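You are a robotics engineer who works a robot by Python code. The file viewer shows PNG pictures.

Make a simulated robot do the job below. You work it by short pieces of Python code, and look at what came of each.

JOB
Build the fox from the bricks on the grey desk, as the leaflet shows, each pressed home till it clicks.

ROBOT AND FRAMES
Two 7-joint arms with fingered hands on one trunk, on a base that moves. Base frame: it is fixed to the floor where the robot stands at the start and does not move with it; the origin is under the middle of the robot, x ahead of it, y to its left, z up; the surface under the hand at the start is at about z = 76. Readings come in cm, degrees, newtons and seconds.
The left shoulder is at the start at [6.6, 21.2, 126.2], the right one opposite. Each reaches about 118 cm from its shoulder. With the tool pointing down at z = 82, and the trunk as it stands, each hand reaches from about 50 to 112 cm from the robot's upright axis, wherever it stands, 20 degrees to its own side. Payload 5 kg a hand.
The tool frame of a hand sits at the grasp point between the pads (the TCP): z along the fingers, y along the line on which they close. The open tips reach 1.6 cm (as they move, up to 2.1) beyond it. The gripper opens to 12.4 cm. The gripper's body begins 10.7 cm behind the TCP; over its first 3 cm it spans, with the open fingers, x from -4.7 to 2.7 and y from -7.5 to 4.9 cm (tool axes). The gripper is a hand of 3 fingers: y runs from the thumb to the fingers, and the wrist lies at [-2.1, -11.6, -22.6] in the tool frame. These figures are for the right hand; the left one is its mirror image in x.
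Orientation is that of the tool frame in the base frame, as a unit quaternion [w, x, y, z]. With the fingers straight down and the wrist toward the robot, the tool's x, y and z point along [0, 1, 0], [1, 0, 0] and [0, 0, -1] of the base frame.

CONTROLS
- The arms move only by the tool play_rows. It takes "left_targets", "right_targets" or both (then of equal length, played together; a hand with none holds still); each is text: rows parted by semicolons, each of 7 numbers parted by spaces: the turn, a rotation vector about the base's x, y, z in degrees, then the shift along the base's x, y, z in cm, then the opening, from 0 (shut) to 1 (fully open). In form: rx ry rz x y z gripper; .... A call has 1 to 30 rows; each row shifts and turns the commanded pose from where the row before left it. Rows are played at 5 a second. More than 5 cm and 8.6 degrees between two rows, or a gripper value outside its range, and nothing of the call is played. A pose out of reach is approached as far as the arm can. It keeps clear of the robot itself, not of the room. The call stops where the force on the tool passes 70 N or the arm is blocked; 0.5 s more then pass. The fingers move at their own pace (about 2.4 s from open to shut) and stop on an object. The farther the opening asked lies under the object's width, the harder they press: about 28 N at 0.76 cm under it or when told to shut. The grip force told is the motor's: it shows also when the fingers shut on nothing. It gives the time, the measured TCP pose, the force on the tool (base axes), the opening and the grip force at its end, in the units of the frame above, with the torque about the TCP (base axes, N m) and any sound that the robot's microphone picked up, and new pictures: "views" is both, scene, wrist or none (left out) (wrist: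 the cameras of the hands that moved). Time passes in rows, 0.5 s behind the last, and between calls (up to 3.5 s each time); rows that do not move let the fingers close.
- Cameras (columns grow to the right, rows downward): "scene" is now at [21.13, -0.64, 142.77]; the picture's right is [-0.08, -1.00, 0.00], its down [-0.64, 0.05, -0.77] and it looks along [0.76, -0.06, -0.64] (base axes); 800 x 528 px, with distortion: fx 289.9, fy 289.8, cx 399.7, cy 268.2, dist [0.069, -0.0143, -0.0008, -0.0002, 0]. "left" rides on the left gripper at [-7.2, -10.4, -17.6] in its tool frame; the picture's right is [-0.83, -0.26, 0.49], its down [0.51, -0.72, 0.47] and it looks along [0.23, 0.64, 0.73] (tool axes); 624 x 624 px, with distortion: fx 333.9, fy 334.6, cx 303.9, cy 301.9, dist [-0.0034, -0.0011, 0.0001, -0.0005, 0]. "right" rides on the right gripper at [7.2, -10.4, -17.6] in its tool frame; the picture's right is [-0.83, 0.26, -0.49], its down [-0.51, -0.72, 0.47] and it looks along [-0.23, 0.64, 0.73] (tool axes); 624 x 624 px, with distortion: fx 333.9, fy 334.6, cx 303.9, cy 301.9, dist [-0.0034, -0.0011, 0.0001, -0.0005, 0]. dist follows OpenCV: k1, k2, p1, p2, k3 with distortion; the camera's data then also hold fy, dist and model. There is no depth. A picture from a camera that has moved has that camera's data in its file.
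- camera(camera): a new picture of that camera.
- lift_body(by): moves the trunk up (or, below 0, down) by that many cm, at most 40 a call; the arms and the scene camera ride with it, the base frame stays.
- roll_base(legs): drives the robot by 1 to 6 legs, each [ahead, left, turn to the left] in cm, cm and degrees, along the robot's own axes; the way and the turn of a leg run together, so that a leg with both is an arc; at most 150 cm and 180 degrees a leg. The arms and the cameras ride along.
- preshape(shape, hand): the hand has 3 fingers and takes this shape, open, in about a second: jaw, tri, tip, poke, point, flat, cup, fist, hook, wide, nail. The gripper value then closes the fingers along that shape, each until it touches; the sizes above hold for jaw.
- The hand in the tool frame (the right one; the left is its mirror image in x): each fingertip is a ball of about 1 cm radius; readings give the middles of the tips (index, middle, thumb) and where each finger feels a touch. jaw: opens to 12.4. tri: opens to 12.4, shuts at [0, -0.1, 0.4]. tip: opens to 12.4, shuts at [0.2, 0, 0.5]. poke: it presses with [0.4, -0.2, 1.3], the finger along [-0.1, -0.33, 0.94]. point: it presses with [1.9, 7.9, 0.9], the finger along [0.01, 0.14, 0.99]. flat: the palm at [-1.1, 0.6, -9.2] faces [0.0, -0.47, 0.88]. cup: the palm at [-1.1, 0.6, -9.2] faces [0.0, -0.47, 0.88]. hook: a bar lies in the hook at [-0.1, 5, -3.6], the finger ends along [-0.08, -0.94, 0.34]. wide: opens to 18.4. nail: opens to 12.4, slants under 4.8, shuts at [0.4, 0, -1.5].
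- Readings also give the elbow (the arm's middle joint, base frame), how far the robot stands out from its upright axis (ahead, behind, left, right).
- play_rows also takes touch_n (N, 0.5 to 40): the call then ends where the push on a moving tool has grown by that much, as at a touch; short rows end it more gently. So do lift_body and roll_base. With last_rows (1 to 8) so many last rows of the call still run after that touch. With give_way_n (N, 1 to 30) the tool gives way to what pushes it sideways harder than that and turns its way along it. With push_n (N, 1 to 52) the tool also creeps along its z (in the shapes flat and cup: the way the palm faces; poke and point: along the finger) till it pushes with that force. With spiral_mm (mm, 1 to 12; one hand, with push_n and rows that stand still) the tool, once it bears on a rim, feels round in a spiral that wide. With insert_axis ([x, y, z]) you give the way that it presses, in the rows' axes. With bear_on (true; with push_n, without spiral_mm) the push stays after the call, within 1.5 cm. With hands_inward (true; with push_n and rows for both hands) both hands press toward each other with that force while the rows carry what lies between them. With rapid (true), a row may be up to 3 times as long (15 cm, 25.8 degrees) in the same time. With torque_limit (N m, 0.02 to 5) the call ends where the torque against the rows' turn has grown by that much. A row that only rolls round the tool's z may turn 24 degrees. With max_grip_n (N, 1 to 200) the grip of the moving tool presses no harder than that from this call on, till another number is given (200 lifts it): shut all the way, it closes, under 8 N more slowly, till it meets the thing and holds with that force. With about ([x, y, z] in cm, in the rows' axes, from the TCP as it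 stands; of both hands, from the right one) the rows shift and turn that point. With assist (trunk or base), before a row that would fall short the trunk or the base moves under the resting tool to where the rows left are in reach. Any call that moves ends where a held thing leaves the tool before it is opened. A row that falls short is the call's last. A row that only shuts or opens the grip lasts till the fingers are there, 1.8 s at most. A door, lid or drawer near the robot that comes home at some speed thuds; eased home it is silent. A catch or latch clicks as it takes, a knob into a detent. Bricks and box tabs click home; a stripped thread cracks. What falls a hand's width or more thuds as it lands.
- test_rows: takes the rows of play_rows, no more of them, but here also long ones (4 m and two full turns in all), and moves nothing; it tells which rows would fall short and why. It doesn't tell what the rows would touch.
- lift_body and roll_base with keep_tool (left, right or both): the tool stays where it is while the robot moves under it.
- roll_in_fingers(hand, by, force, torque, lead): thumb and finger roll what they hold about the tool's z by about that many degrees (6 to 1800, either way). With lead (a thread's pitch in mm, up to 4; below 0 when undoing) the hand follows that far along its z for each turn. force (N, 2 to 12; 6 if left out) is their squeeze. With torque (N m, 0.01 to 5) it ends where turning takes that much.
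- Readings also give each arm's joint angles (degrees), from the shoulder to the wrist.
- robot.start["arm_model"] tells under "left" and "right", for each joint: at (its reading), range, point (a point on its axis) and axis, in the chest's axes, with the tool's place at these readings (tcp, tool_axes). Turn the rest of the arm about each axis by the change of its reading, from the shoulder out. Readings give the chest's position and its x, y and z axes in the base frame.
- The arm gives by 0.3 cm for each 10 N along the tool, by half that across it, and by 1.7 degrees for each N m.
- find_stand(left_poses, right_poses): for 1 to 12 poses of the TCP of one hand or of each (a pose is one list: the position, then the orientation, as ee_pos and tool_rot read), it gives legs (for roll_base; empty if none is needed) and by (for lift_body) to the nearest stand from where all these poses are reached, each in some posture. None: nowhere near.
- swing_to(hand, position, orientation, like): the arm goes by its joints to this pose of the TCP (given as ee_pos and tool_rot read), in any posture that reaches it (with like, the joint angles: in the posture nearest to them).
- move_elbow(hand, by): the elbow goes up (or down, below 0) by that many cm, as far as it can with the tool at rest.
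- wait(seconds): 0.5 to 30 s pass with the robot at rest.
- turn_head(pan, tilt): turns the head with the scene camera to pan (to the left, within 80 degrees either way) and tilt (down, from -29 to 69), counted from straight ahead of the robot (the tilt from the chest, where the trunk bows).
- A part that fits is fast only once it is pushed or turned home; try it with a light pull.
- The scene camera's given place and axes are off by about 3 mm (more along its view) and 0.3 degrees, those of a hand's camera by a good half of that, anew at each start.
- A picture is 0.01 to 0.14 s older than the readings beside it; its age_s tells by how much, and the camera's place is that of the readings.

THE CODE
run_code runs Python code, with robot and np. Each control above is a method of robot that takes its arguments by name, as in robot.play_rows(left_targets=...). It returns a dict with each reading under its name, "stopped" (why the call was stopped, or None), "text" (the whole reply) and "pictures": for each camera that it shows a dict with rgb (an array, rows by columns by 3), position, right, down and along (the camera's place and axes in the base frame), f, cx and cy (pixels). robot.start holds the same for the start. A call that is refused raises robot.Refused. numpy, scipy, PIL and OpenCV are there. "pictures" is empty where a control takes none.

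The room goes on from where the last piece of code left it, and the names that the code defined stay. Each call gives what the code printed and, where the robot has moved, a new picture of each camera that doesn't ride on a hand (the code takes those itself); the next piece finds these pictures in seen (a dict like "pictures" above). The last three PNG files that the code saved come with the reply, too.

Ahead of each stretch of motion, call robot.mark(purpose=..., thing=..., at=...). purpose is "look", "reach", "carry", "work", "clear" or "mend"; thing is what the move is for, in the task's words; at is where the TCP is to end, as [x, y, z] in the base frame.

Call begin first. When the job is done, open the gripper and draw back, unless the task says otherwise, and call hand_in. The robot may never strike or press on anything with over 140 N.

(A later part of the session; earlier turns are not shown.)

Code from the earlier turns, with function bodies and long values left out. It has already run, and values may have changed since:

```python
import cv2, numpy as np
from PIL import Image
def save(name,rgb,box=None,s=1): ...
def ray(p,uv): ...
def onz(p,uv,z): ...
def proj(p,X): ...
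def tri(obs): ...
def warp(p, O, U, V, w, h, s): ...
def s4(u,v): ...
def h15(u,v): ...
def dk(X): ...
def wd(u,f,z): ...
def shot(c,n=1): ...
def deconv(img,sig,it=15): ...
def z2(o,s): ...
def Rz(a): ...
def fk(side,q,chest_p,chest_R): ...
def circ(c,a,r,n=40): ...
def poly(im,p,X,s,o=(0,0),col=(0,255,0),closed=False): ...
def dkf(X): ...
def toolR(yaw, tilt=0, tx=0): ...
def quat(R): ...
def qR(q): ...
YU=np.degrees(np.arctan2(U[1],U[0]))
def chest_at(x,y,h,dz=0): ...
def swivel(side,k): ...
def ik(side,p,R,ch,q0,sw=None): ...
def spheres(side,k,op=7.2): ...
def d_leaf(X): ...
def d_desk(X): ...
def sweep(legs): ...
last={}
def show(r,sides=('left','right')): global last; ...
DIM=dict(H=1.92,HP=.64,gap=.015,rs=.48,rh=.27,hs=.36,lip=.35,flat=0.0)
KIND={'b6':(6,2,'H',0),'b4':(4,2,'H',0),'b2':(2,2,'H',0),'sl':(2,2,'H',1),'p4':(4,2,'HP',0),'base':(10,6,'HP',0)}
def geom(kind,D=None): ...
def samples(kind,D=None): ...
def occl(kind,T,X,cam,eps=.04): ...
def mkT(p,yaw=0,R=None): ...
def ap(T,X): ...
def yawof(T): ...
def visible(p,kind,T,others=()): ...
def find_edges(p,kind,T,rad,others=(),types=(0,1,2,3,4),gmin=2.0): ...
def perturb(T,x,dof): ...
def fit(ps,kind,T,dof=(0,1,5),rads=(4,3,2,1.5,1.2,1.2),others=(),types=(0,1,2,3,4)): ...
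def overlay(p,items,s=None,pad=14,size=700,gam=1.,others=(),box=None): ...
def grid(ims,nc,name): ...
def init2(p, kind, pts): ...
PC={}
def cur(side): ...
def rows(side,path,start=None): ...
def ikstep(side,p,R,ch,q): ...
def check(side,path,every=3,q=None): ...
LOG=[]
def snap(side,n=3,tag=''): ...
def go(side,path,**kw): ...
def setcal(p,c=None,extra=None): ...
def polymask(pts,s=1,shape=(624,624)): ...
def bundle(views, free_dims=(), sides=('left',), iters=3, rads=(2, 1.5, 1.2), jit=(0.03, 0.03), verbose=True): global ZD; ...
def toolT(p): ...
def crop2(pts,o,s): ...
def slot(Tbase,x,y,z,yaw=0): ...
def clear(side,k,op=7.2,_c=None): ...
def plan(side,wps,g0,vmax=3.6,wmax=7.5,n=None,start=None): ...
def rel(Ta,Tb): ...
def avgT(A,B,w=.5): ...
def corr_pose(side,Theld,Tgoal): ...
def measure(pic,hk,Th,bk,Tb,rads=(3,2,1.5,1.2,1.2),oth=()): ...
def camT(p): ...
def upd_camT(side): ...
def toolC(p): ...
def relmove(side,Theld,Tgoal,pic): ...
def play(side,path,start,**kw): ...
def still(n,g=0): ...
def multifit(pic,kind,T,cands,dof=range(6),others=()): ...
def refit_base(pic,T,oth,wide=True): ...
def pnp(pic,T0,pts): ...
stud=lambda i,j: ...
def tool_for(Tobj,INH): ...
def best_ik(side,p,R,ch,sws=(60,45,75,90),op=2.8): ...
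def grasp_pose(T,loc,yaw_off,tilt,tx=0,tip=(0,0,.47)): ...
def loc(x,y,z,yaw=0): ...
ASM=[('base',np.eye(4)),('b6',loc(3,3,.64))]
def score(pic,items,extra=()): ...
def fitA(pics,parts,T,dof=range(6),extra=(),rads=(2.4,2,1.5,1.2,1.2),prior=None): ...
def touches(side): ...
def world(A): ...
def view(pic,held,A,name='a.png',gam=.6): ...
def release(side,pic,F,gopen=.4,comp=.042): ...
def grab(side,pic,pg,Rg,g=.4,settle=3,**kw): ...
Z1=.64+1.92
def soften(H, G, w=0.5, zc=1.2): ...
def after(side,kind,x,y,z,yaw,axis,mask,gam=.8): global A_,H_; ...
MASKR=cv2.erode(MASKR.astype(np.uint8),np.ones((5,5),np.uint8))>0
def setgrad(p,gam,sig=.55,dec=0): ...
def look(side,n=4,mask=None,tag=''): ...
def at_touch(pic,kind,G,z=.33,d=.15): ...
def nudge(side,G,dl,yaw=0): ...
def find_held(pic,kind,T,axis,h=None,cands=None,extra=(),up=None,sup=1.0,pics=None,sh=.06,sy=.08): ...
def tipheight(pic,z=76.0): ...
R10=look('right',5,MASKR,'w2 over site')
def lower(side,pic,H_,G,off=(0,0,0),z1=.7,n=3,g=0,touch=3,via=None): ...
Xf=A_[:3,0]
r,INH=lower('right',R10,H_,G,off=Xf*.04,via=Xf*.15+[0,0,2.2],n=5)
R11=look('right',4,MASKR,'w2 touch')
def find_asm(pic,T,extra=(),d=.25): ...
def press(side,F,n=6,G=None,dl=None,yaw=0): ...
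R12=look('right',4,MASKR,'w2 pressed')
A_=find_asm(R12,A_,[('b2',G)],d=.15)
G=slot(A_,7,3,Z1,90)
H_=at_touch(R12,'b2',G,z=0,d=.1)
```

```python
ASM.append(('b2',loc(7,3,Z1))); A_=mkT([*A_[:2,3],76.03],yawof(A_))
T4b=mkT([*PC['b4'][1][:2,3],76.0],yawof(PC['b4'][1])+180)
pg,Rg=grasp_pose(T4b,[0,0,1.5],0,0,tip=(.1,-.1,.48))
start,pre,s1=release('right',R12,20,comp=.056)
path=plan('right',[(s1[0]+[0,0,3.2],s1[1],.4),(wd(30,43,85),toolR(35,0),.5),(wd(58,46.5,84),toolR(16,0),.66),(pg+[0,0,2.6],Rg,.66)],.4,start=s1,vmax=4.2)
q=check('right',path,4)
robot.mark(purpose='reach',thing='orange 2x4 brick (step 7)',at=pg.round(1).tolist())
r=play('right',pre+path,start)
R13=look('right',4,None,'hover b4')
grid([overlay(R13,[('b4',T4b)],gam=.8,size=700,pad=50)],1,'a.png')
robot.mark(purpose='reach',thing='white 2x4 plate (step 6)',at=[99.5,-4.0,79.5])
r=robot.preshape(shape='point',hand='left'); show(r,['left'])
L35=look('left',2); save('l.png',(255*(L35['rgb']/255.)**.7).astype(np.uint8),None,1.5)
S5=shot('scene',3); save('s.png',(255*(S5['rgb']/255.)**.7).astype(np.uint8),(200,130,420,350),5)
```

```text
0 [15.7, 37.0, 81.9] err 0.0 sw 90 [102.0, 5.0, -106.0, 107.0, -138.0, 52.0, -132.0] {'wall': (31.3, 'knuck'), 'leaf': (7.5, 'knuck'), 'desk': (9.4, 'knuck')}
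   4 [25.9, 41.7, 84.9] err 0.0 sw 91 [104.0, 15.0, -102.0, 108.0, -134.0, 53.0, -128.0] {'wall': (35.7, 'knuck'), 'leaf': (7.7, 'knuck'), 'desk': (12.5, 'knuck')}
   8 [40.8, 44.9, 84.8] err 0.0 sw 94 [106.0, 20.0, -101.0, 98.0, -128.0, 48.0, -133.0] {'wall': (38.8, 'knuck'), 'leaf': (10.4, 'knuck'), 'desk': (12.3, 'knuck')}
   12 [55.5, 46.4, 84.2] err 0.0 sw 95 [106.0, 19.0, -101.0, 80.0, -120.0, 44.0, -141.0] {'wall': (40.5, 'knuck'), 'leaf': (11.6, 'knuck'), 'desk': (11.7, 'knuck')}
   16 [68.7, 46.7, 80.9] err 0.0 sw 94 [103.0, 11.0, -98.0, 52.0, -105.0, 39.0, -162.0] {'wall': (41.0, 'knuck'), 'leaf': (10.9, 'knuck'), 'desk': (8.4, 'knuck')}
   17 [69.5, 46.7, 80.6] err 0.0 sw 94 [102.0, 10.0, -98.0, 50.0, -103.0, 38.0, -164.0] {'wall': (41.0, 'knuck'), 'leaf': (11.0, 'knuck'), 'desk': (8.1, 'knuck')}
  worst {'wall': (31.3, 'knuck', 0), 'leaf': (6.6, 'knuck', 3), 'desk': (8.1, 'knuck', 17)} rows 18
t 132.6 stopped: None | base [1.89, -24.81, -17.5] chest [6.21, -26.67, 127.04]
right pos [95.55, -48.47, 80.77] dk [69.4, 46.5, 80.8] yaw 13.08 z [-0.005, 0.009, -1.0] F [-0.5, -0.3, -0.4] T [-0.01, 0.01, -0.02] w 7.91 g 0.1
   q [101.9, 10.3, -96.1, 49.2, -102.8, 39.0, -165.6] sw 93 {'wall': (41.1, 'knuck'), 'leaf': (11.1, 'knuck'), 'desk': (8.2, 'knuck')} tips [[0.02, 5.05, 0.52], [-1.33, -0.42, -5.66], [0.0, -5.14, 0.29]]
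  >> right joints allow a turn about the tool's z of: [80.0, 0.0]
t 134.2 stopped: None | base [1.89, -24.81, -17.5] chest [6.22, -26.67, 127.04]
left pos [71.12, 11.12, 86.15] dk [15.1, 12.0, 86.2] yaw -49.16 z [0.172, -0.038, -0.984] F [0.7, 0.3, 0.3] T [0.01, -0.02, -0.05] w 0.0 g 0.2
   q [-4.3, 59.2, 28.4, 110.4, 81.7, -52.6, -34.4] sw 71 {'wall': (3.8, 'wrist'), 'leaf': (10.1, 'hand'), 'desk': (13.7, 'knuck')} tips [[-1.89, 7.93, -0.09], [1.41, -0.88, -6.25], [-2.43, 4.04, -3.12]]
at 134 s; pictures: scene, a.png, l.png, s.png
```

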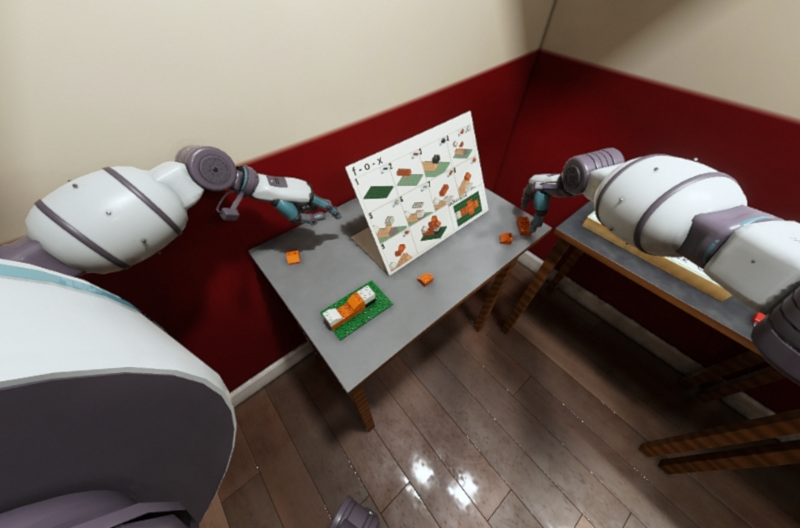

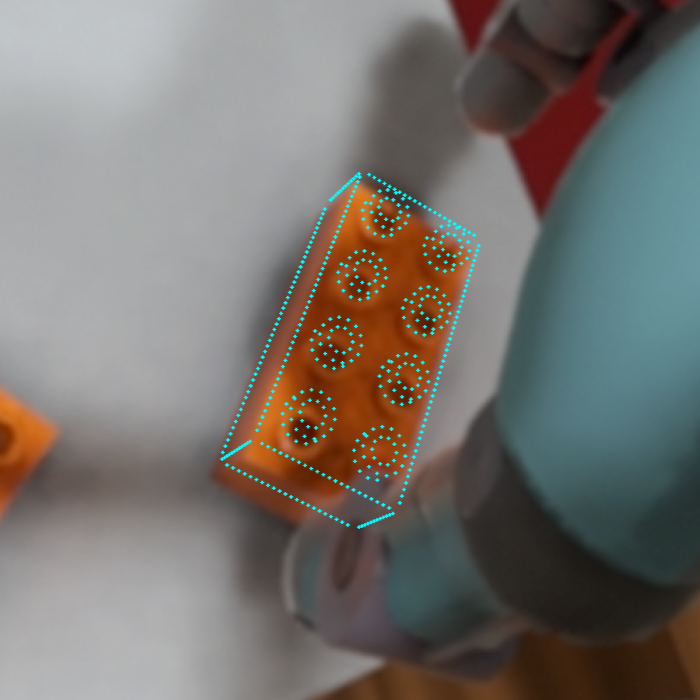

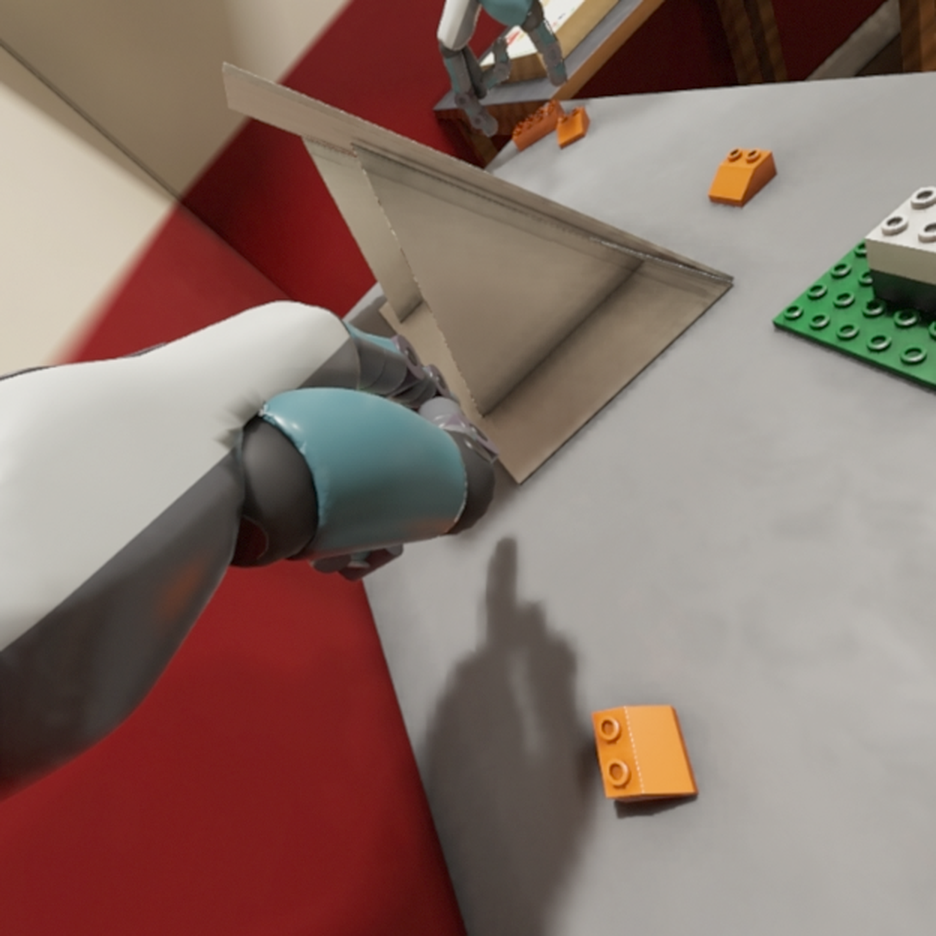

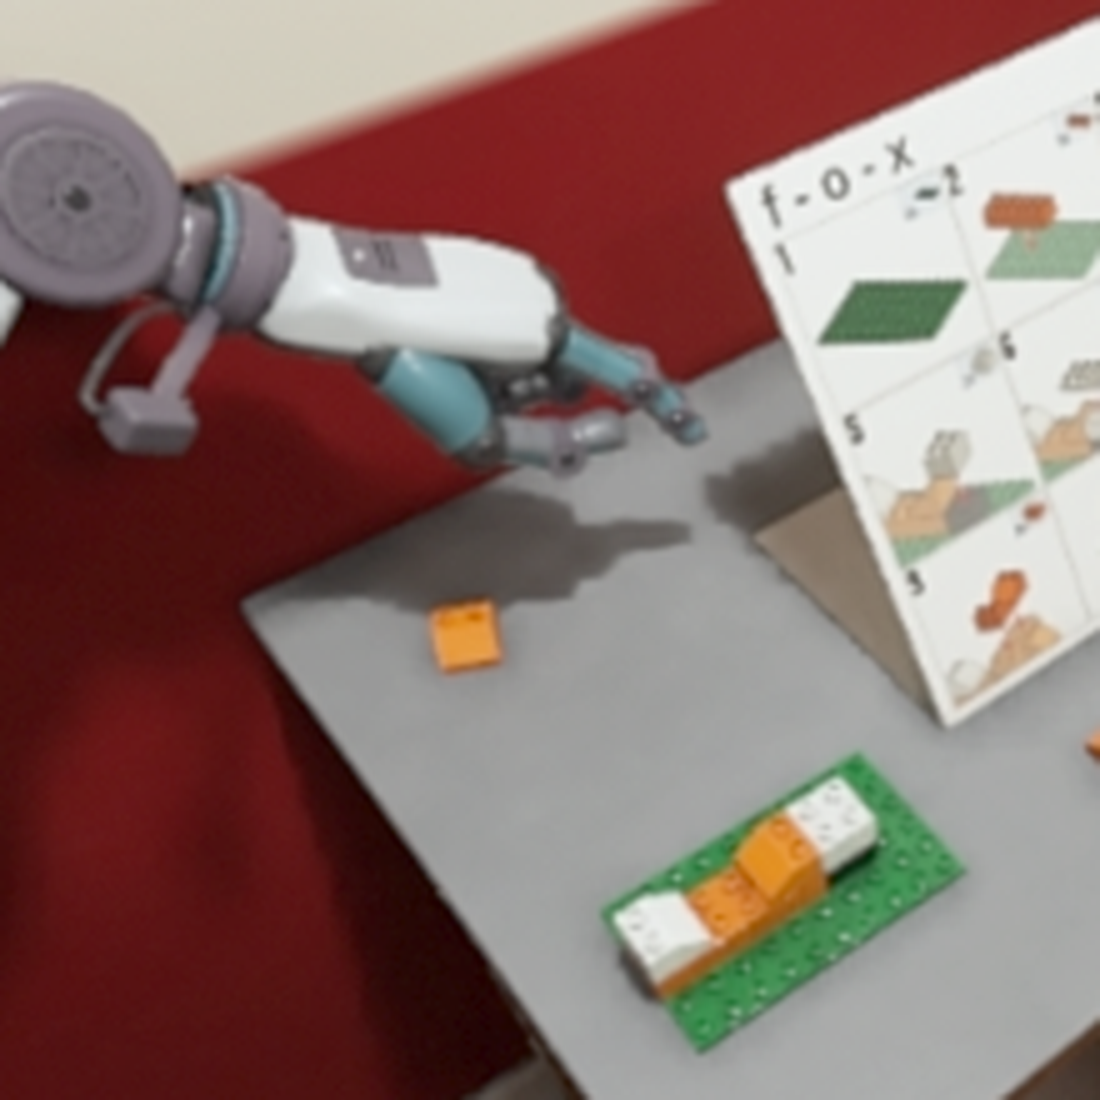

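```python
Sx=shot('scene',2); save('a.png',Sx['rgb'],None,2)
save('b.png',L35['rgb'],None,1.5); save('c.png',R13['rgb'],None,1.5)
print(last['text'])
print(DIM, KIND if not callable(KIND) else '')
print({k:(v[0],dk(v[1][:3,3]),round(yawof(v[1]),1)) for k,v in PC.items()})
print(dk(A_[:3,3]),yawof(A_))
```

```text
t: 134.2
left_ee_pos: [71.12, 11.12, 86.15]
left_tool_rot: [0.048, 0.932, 0.351, 0.074]
left_contact_force: [0.7, 0.3, 0.3]
left_ft_torque: [0.01, -0.02, -0.05]
left_width: 0.0
left_grasp_force: 0.2
left_shape: point
left_fingertips: [[-1.89, 7.93, -0.09], [1.41, -0.88, -6.25], [-2.43, 4.04, -3.12]]
left_joint angles: [-4.3, 59.2, 28.4, 110.4, 81.7, -52.6, -34.4]
left_elbow: [19.11, 35.52, 104.73]
right_ee_pos: [95.59, -48.49, 80.74]
right_tool_rot: [-0.004, 0.623, 0.782, 0.001]
right_contact_force: [-0.3, -0.1, 0.3]
right_ft_torque: [-0.03, -0.01, -0.04]
right_width: 7.91
right_grasp_force: 0.1
right_shape: tip
right_fingertips: [[0.02, 5.05, 0.52], [-1.33, -0.42, -5.66], [0.0, -5.14, 0.29]]
right_joint angles: [101.9, 10.3, -96.2, 49.2, -103.0, 38.9, -165.5]
right_elbow: [43.91, -66.75, 115.05]
trunk travel left (down, up): [-45.5, 10.8]
robot x, y, heading: [1.89, -24.81, -17.5]
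stands out: [102.9, 26.0, 74.2, 34.8]
chest position: [6.22, -26.67, 127.04]
chest axes: [[0.8619, -0.2775, -0.4245], [0.3064, 0.9519, 0.0], [0.4041, -0.1301, 0.9054]]
head pan, tilt: [32.0, 51.9]
{'H': 1.87, 'HP': 0.62, 'gap': 0.015, 'rs': 0.455, 'rh': 0.26, 'hs': 0.4, 'lip': 0.62, 'flat': 0.0} {'b6': (6, 2, 'H', 0), 'b4': (4, 2, 'H', 0), 'b2': (2, 2, 'H', 0), 'sl': (2, 2, 'H', 1), 'p4': (4, 2, 'HP', 0), 'base': (10, 6, 'HP', 0)}
{'body': ('b6', array([[16.7, 25.4, 75.9]]), np.float64(-78.2)), 'sA': ('sl', array([[31.7, 41.6, 75.9]]), np.float64(54.2)), 'w2': ('b2', array([[30.7, 47.7, 75.9]]), np.float64(-111.1)), 'tail': ('sl', array([[24. , 47.7, 75.9]]), np.float64(28.3)), 'black': ('b2', array([[21.7,  7.5, 75.9]]), np.float64(-64.3)), 'sB': ('sl', array([[ 8. , 11.9, 75.9]]), np.float64(-150.5)), 'base': ('base', array([[12.7, 37. , 76. ]]), np.float64(-35.2)), 'wp': ('p4', array([[56.4,  8.7, 75.9]]), np.float64(-74.9)), 'b4': ('b4', array([[69.4, 46.7, 75.9]]), np.float64(-167.4)), 'sD': ('sl', array([[60.8, 46.4, 75.9]]), np.float64(94.7)), 'sC': ('sl', array([[50.4, 46.4, 75.9]]), np.float64(102.5))}
[[12.3 37.1 76. ]] -37.90396125090636
at 134 s; pictures: a.png, b.png, c.png
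```

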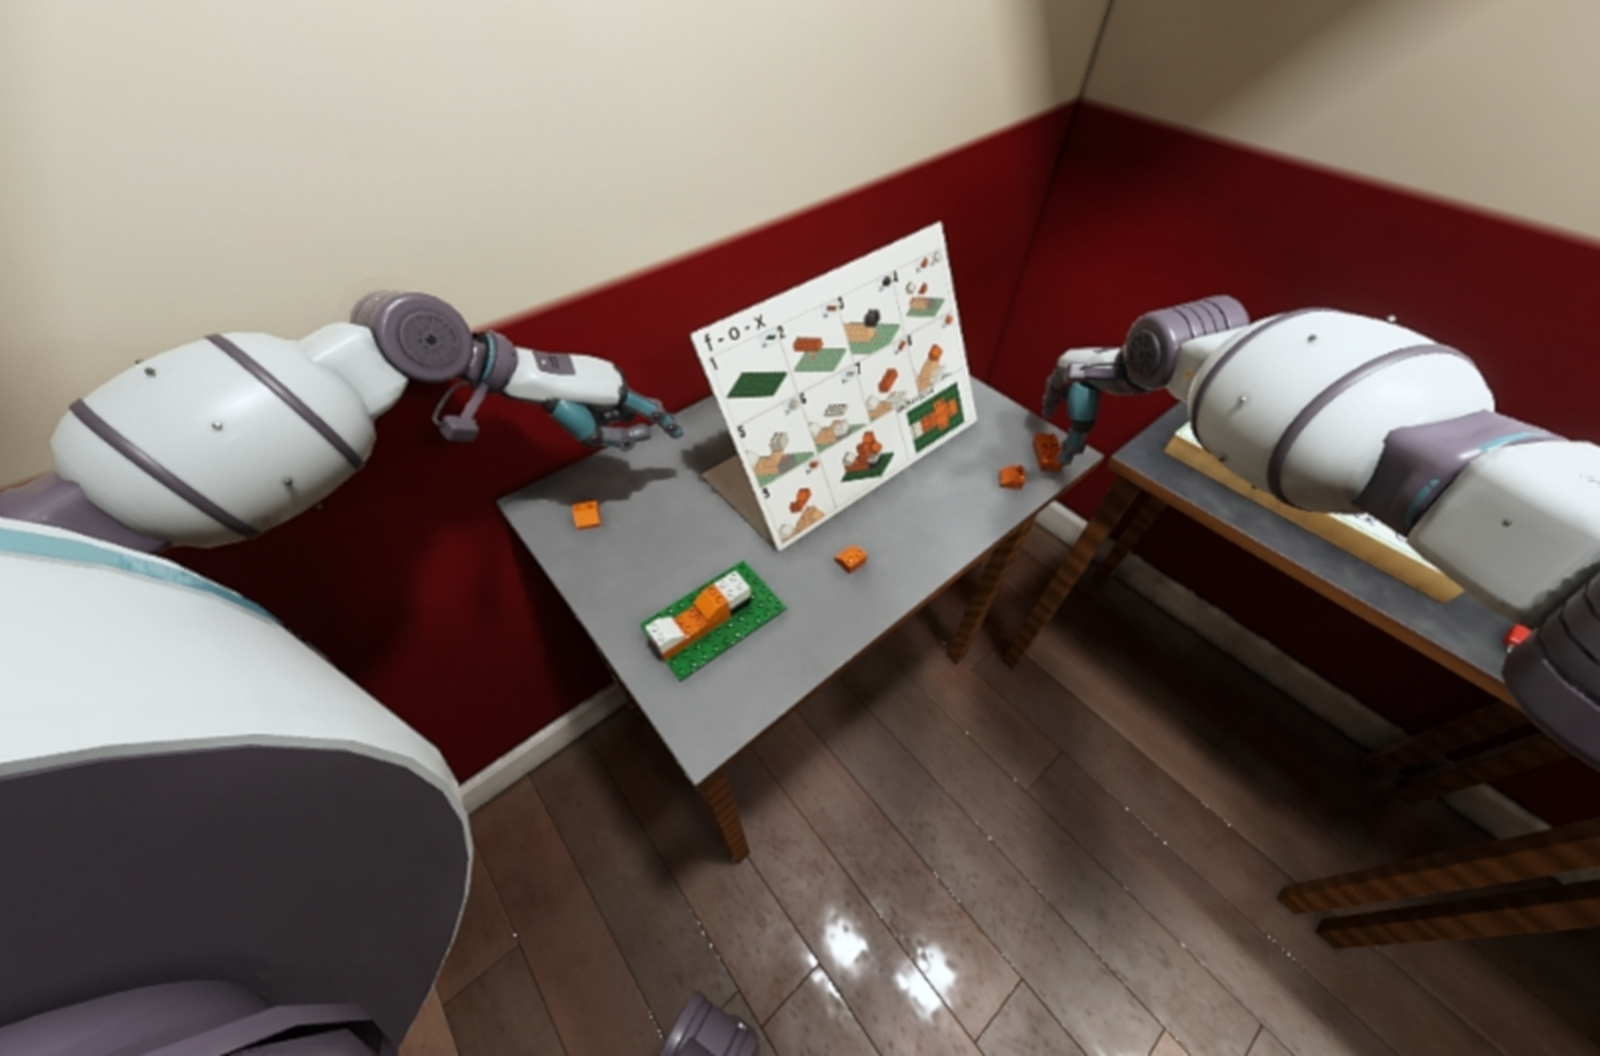

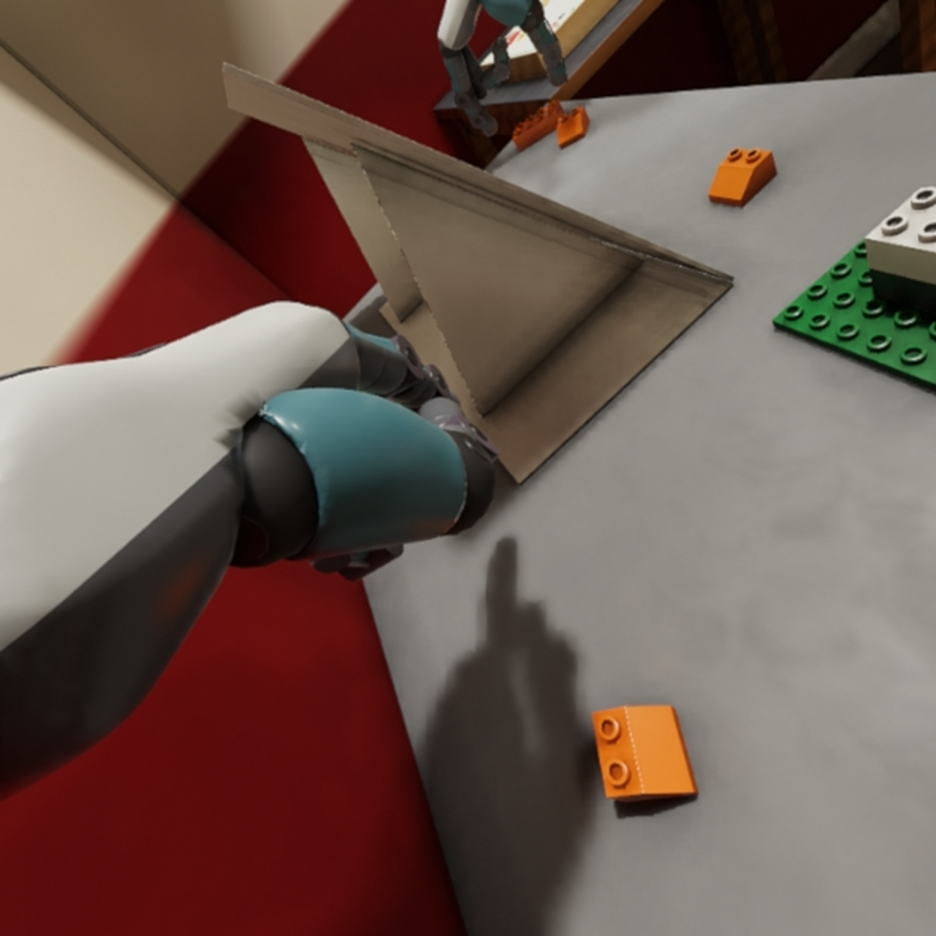

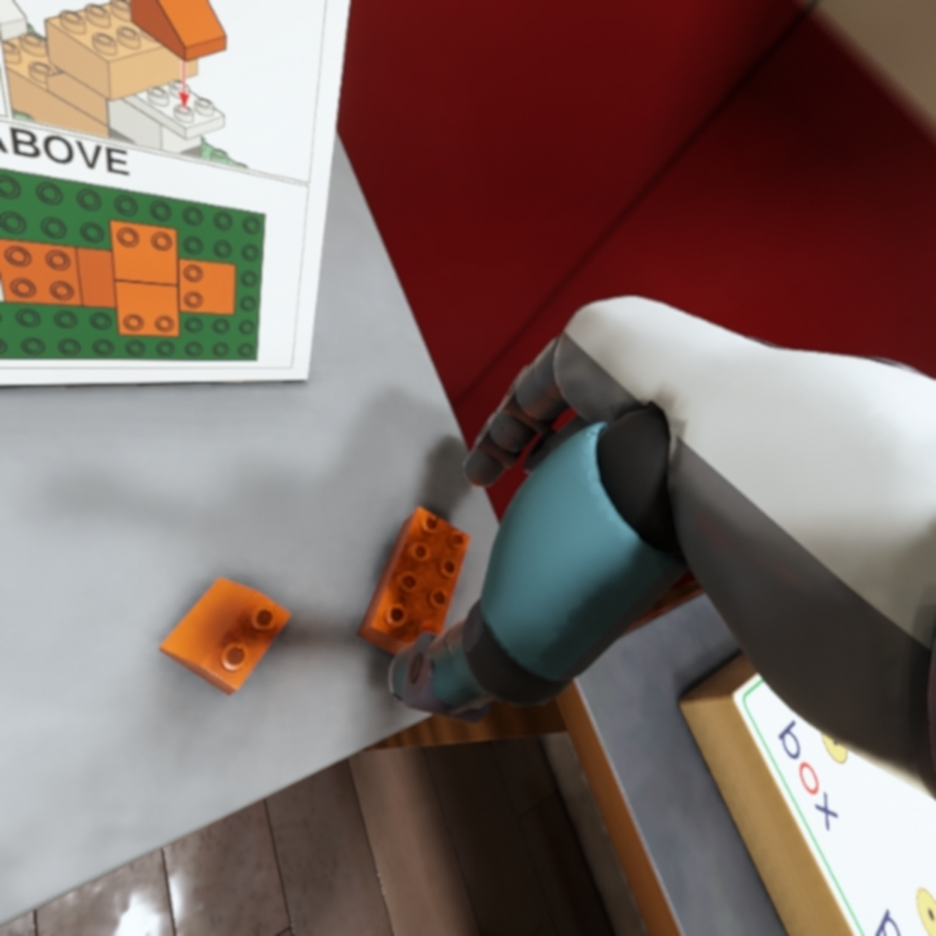

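```python
Twp=PC['wp'][1].copy(); Twp[2,3]=76.0
ims=[];info=[]
for i,p_ in enumerate(LOG):
    if p_.get('side')!='left': continue
    uv=proj(p_,Twp[:3,3][None])[0]; d=np.linalg.norm(Twp[:3,3]-p_['position'])
    if 10<uv[0]<614 and 10<uv[1]<614 and (Twp[:3,3]-np.array(p_['position']))@np.array(p_['along'])>0:
        info.append((i,p_['tag'],uv.round(0).tolist(),round(d,1),dk(p_['position'])[0].tolist()))
        if dk(p_['position'])[0][1]<22 and len(ims)<20:
            im=overlay(p_,[('p4',Twp)],size=300,gam=.6,pad=22); cv2.putText(im,str(i),(5,20),0,.7,(255,255,0),2); ims.append(im)
for a in info: print(a)
grid(ims,5,'a.png')
```

```text
(0, 'hover body', [100.0, 410.0], np.float64(60.8), [2.5, 25.0, 98.8])
(1, 'grip body', [70.0, 407.0], np.float64(59.4), [2.2, 25.1, 94.1])
(2, 'hover plate', [296.0, 228.0], np.float64(36.2), [27.4, 16.2, 96.4])
(3, 'over studs', [291.0, 223.0], np.float64(36.0), [27.2, 16.9, 95.3])
(4, 'touch', [289.0, 220.0], np.float64(35.7), [27.4, 17.1, 95.1])
(5, 'pressed', [287.0, 220.0], np.float64(35.6), [27.4, 17.3, 94.8])
(6, 'pressed', [287.0, 218.0], np.float64(35.4), [27.2, 17.3, 94.1])
(7, 'pressed', [290.0, 219.0], np.float64(35.4), [26.9, 18.4, 93.0])
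(8, 'above body', [278.0, 218.0], np.float64(36.2), [28.0, 17.4, 96.7])
(9, 'above body', [284.0, 235.0], np.float64(38.0), [26.5, 16.5, 98.1])
(10, 'above body', [267.0, 203.0], np.float64(44.1), [19.2, 18.1, 97.7])
(11, 'pressed body', [265.0, 201.0], np.float64(43.8), [19.1, 18.3, 96.9])
(12, 'over body', [280.0, 204.0], np.float64(42.6), [20.9, 17.1, 98.0])
(13, 'grip body', [276.0, 171.0], np.float64(43.0), [17.9, 16.4, 93.5])
(14, 'over site', [157.0, 247.0], np.float64(72.6), [-1.7, 48.4, 93.9])
(15, 'plate down', [155.0, 247.0], np.float64(72.5), [-1.5, 48.5, 93.7])
(16, 'hover black', [213.0, 259.0], np.float64(54.4), [5.4, 14.0, 94.1])
(17, 'grip black', [200.0, 254.0], np.float64(53.2), [5.9, 14.4, 91.6])
(31, 'wait', [243.0, 251.0], np.float64(62.0), [0.5, 17.7, 101.2])
(34, '', [243.0, 250.0], np.float64(62.0), [0.5, 17.6, 101.1])
(44, '', [243.0, 250.0], np.float64(62.0), [0.5, 17.6, 101.1])
at 134 s; pictures: a.png
```

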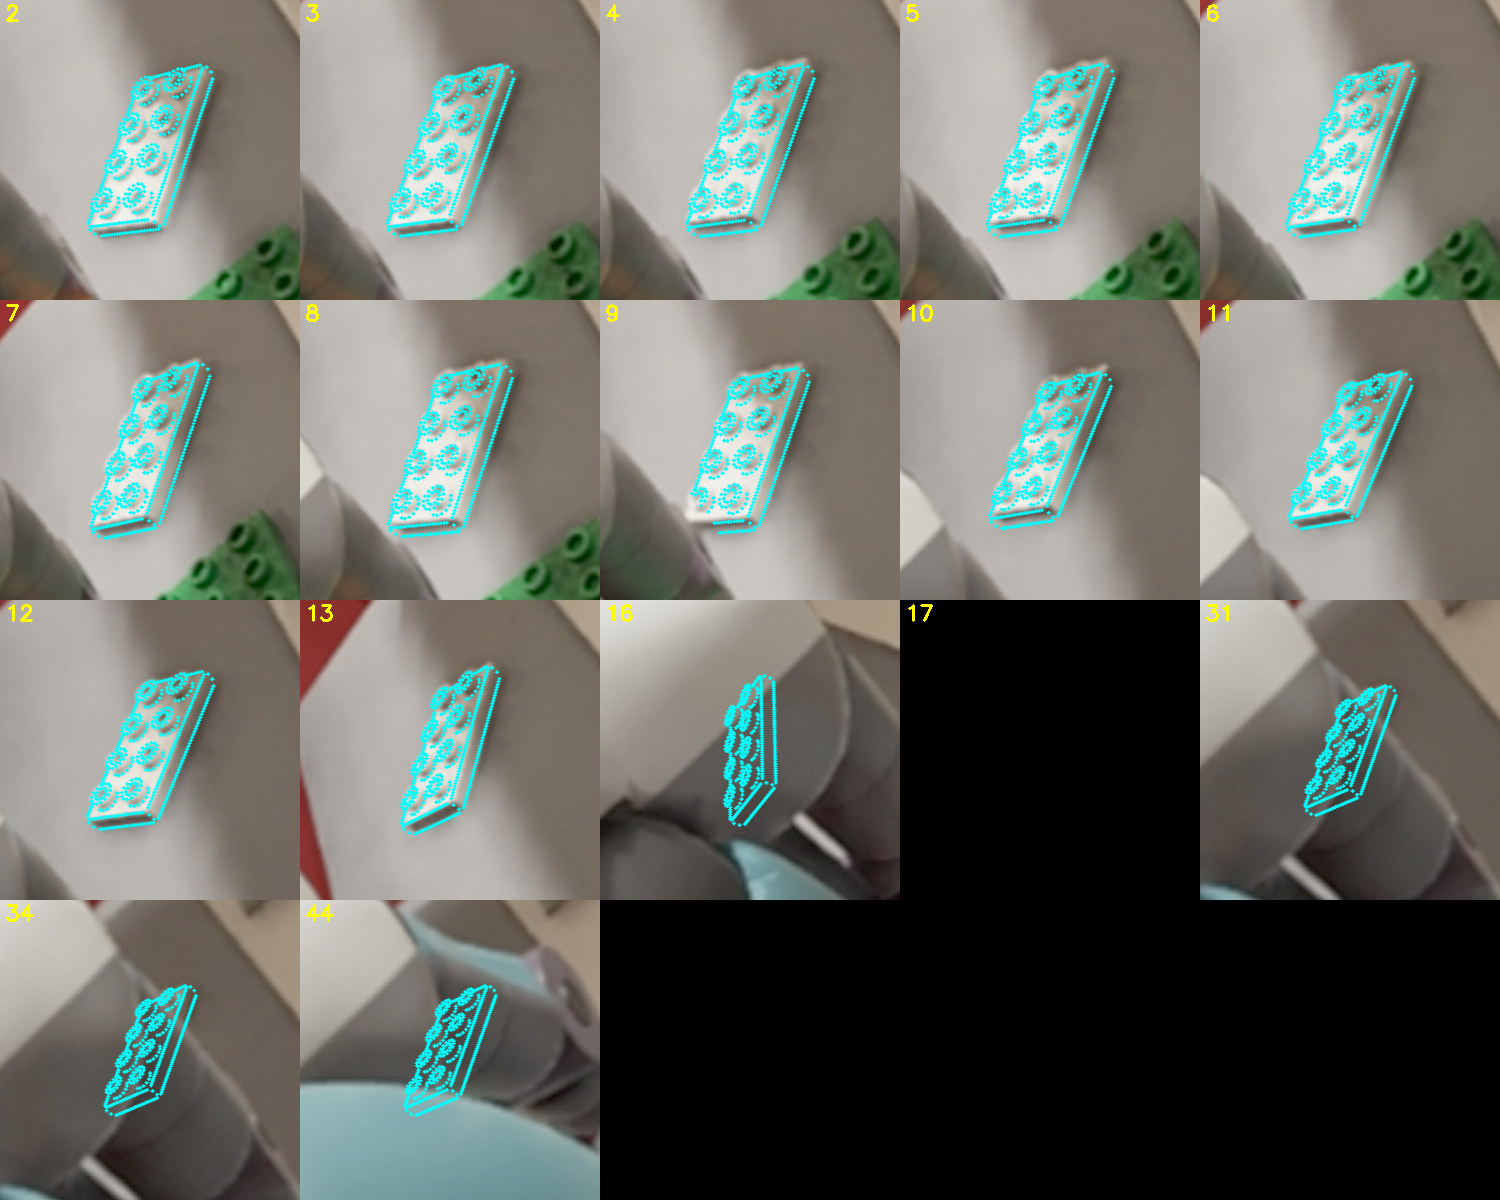

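```python
Sx=shot('scene',8)
Tl=toolC(L35)
def draw(pic,box,s,pts):
    im=cv2.resize(pic['rgb'][box[1]:box[3],box[0]:box[2]],None,fx=s,fy=s,interpolation=cv2.INTER_CUBIC); im=(255*(im/255.)**.6).astype(np.uint8)
    for X,rad,col in pts:
        Xw=ap(Tl,np.array(X,float)); uv=proj(pic,Xw[None])[0]; d=(Xw-np.array(pic['position']))@np.array(pic['along'])
        cv2.circle(im,(int((uv[0]+.5-box[0])*s),int((uv[1]+.5-box[1])*s)),int(rad*pic['f']/d*s),col,1,cv2.LINE_AA)
    return im
tips=np.array(last['left_fingertips'])
pts=[(tips[0],1,(255,0,0)),(tips[1],1,(0,255,0)),(tips[2],1,(255,255,0)),((0,0,0),.2,(0,255,255)),((-1.5,-1.5,-2.6),1.3,(255,0,255))]
Image.fromarray(draw(Sx,(200,140,360,250),9,pts)).save('a.png')
Image.fromarray(draw(L35,(120,180,360,400),5,pts)).save('b.png')
print(ap(np.linalg.inv(Tl),np.array(Sx['position'])))
```

```text
[-56.70763856   4.05152299 -61.53720693]
at 134 s; pictures: a.png, b.png
```

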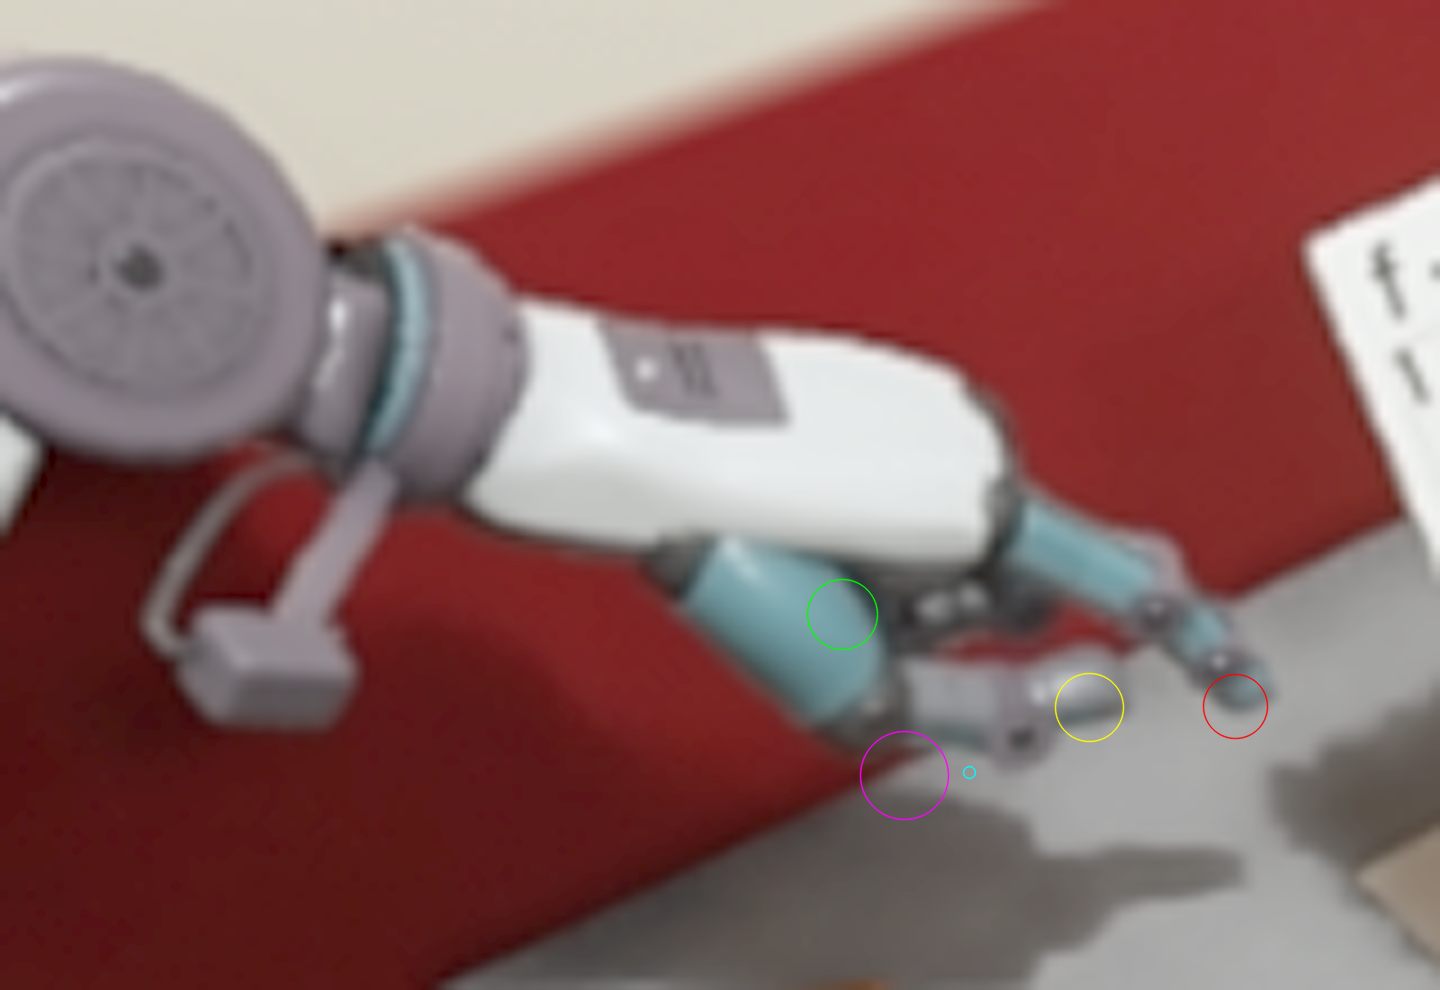

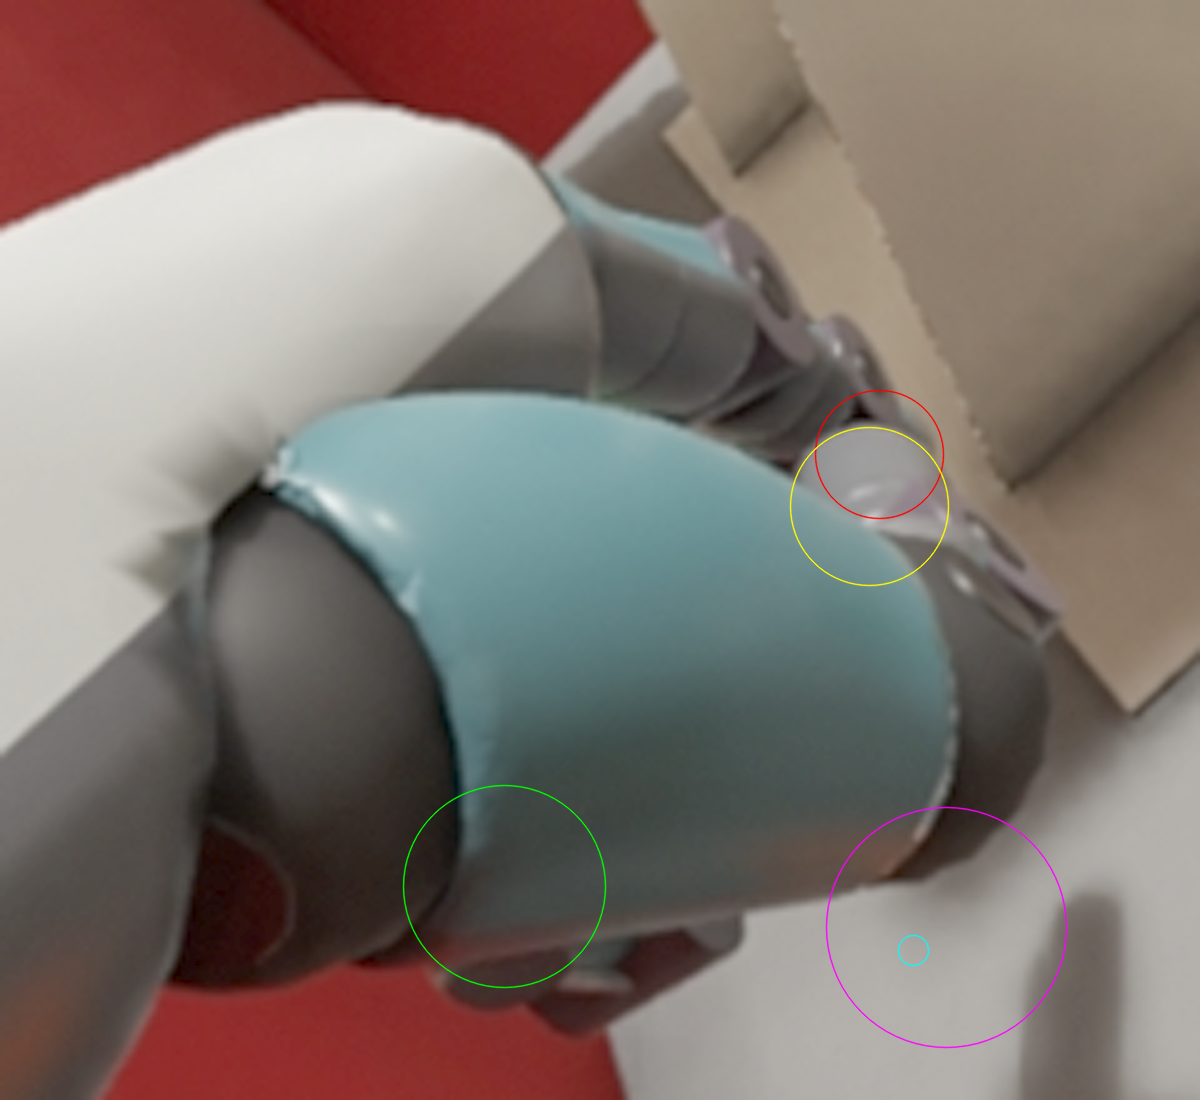

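```python
IT=np.array([-1.89,7.93,-0.09])
def ptip(X,R): return X-R@IT
def check2(side,path,q=None,op=5.0):
    ch=(last['chest position'],last['chest axes']); q=last[side+'_joint angles'] if q is None else q; worst={}; emax=0
    for i,(p,R,g) in enumerate(path):
        q,e=ikstep(side,p,R,ch,q); k=fk(side,q,*ch); c=clear(side,k,op); emax=max(emax,e)
        for o in c:
            if o not in worst or c[o][0]<worst[o][0]: worst[o]=c[o]+(i,)
    return q,worst,round(emax,2),round(swivel(side,k)),dk(k['pts'][5])[0].tolist(),dk(k['pts'][3])[0].tolist()
Xw=Twp[:3,3]+[0,0,.62+1.0]
print(dk(Xw))
for dy in(-4,0,4,8):
  for tilt in(-5,0,5):
    for tx in(-8,-14):
        R=toolR(YU+dy,tilt,tx)
        path=plan('left',[(ptip(wd(34,9,82),R),R,0),(ptip(Xw+[0,0,2],R),R,0),(ptip(Xw,R),R,0)],0)
        q,w,e,sw,wr,el=check2('left',path)
        print(dy,tilt,tx,w['wall'],w['leaf'],e,sw,'wr',wr,'el',el,q.round(0).tolist())
```

```text
[[56.4  8.7 77.6]]
-4 -5 -8 (-3.5, 'wrist', 7) (4.1, 'fore', 10) 0.01 47 wr [34.4, 1.5, 96.7] el [-4.0, 23.3, 99.6] [65.0, 40.0, -21.0, 54.0, 74.0, -54.0, -38.0]
-4 -5 -14 (-3.4, 'wrist', 7) (5.4, 'fore', 10) 0.01 46 wr [32.5, 1.6, 94.3] el [-5.6, 23.9, 97.8] [61.0, 39.0, -17.0, 55.0, 78.0, -50.0, -43.0]
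-4 0 -8 (-1.8, 'wrist', 7) (3.3, 'fore', 10) 0.01 48 wr [34.3, 3.2, 97.1] el [-5.1, 23.2, 99.0] [63.0, 40.0, -21.0, 58.0, 69.0, -52.0, -36.0]
-4 0 -14 (-2.0, 'wrist', 9) (4.8, 'fore', 10) 0.02 46 wr [32.4, 3.0, 94.7] el [-6.6, 23.9, 97.3] [60.0, 40.0, -17.0, 59.0, 73.0, -47.0, -41.0]
-4 5 -8 (-0.1, 'wrist', 7) (2.5, 'fore', 10) 0.02 49 wr [34.2, 4.9, 97.4] el [-6.1, 23.3, 98.4] [62.0, 41.0, -21.0, 62.0, 63.0, -50.0, -34.0]
-4 5 -14 (-0.5, 'wrist', 9) (4.3, 'fore', 10) 0.02 47 wr [32.3, 4.5, 95.0] el [-7.4, 24.0, 96.8] [58.0, 40.0, -18.0, 62.0, 68.0, -45.0, -40.0]
0 -5 -8 (-2.0, 'wrist', 9) (3.6, 'fore', 10) 0.01 48 wr [34.0, 3.0, 96.7] el [-5.3, 23.3, 98.7] [63.0, 40.0, -21.0, 58.0, 70.0, -52.0, -31.0]
0 -5 -14 (-1.8, 'wrist', 10) (5.0, 'fore', 10) 0.02 46 wr [32.1, 3.2, 94.3] el [-6.9, 24.1, 96.9] [59.0, 40.0, -17.0, 59.0, 73.0, -47.0, -35.0]
0 0 -8 (-0.3, 'wrist', 8) (2.7, 'fore', 10) 0.02 48 wr [34.0, 4.7, 97.1] el [-6.2, 23.4, 98.2] [61.0, 41.0, -21.0, 62.0, 64.0, -51.0, -28.0]
0 0 -14 (-0.3, 'wrist', 8) (4.3, 'cam', 12) 0.02 47 wr [32.1, 4.7, 94.7] el [-7.7, 24.1, 96.5] [58.0, 40.0, -17.0, 63.0, 68.0, -45.0, -33.0]
0 5 -8 (1.4, 'wrist', 3) (2.0, 'fore', 10) 0.02 49 wr [34.0, 6.4, 97.4] el [-6.9, 23.5, 97.7] [60.0, 41.0, -21.0, 65.0, 58.0, -49.0, -26.0]
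0 5 -14 (1.2, 'wrist', 3) (3.1, 'cam', 12) 0.02 47 wr [32.1, 6.2, 95.0] el [-8.4, 24.3, 96.1] [56.0, 40.0, -17.0, 66.0, 62.0, -44.0, -31.0]
4 -5 -8 (-0.4, 'wrist', 8) (3.0, 'fore', 10) 0.01 48 wr [33.6, 4.6, 96.7] el [-6.4, 23.5, 98.0] [61.0, 40.0, -20.0, 62.0, 65.0, -51.0, -23.0]
4 -5 -14 (0.0, 'wrist', 7) (4.1, 'cam', 12) 0.01 47 wr [31.8, 5.0, 94.3] el [-8.0, 24.4, 96.1] [57.0, 40.0, -16.0, 63.0, 67.0, -45.0, -27.0]
4 0 -8 (1.3, 'wrist', 8) (2.2, 'fore', 10) 0.02 48 wr [33.8, 6.3, 97.1] el [-7.0, 23.6, 97.5] [60.0, 41.0, -20.0, 65.0, 59.0, -50.0, -21.0]
4 0 -14 (1.4, 'wrist', 3) (2.9, 'cam', 12) 0.02 47 wr [31.9, 6.4, 94.7] el [-8.6, 24.5, 95.7] [56.0, 40.0, -16.0, 66.0, 61.0, -44.0, -25.0]
4 5 -8 (2.7, 'wrist', 2) (1.4, 'fore', 10) 0.02 48 wr [33.9, 8.0, 97.4] el [-7.5, 23.8, 97.0] [59.0, 41.0, -20.0, 68.0, 53.0, -49.0, -18.0]
4 5 -14 (2.6, 'wrist', 2) (1.8, 'cam', 12) 0.02 47 wr [32.0, 7.9, 95.0] el [-9.0, 24.7, 95.3] [55.0, 40.0, -16.0, 69.0, 55.0, -43.0, -23.0]
8 -5 -8 (1.2, 'wrist', 8) (2.5, 'fore', 10) 0.02 48 wr [33.4, 6.2, 96.7] el [-7.3, 23.8, 97.2] [59.0, 40.0, -19.0, 65.0, 60.0, -50.0, -15.0]
8 -5 -14 (1.7, 'wrist', 3) (2.8, 'cam', 12) 0.02 46 wr [31.5, 6.7, 94.3] el [-8.9, 24.8, 95.3] [55.0, 39.0, -15.0, 67.0, 61.0, -44.0, -19.0]
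8 0 -8 (2.7, 'wrist', 2) (1.7, 'fore', 10) 0.02 48 wr [33.7, 7.9, 97.1] el [-7.6, 23.9, 96.8] [58.0, 40.0, -19.0, 68.0, 53.0, -50.0, -13.0]
8 0 -14 (2.8, 'wrist', 2) (1.8, 'cam', 12) 0.02 46 wr [31.8, 8.2, 94.7] el [-9.2, 25.0, 94.9] [54.0, 39.0, -15.0, 69.0, 54.0, -43.0, -16.0]
8 5 -8 (3.6, 'wrist', 1) (0.8, 'fore', 10) 0.02 48 wr [33.9, 9.6, 97.4] el [-7.9, 24.2, 96.3] [57.0, 40.0, -19.0, 70.0, 47.0, -50.0, -11.0]
8 5 -14 (3.5, 'wrist', 1) (0.9, 'cam', 12) 0.02 46 wr [32.0, 9.6, 95.0] el [-9.5, 25.4, 94.5] [53.0, 39.0, -15.0, 71.0, 48.0, -43.0, -15.0]
at 134 s; pictures: none, as the robot has not moved
```

```python
Rw=toolR(YU+4,1.5,-13)
path=plan('left',[(ptip(wd(36,9.2,82.5),Rw),Rw,0),(ptip(Xw+[0,0,1.8],Rw),Rw,0)],0,vmax=3.0)
print(check2('left',path)[1:],len(path))
tr=robot.test_rows(left_targets=rows('left',path)); print(tr['text'])
robot.mark(purpose='reach',thing='white 2x4 plate',at=ptip(Xw,Rw).round(1).tolist())
r=go('left',path)
L36=look('left',4,None,'over wp'); 
grid([overlay(L36,[('p4',Twp)],gam=.6,size=700,pad=40),cv2.resize(L36['rgb'],(700,700))],2,'a.png')
```

```text
({'wall': (1.9, 'wrist', 9), 'leaf': (3.1, 'cam', 12), 'desk': (5.8, 'thumb', 12)}, np.float64(0.01), 47, [32.2, 6.9, 97.0], [-8.7, 24.0, 96.3]) 14
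every row is in reach
left fingertips at the last pose, as now bent (base frame): [[106.8, -10.2, 79.3], [100.0, -2.3, 83.4], [102.7, -8.3, 81.4]]
t 137.3 stopped: None | base [1.89, -24.81, -17.5] chest [6.23, -26.68, 127.04]
left pos [101.18, -4.47, 77.58] dk [48.6, 7.4, 77.6] yaw -31.59 z [0.206, -0.092, -0.974] F [0.7, 0.1, -0.2] T [0.02, -0.01, -0.02] w 0.0 g 0.1
   q [56.1, 40.0, -15.7, 68.4, 57.5, -46.6, -22.2] sw 46 {'wall': (2.0, 'wrist'), 'leaf': (3.2, 'cam'), 'desk': (5.6, 'thumb')} tips [[-1.92, 7.8, -0.02], [1.33, -0.88, -7.01], [-2.33, 3.68, -3.29]]
  >> left joints allow a turn about the tool's z of: [70.0, -160.0]
   aim err [-0.   -0.02 -0.02] [ 0.18 -0.05  0.03]
at 137 s; pictures: scene, a.png
```

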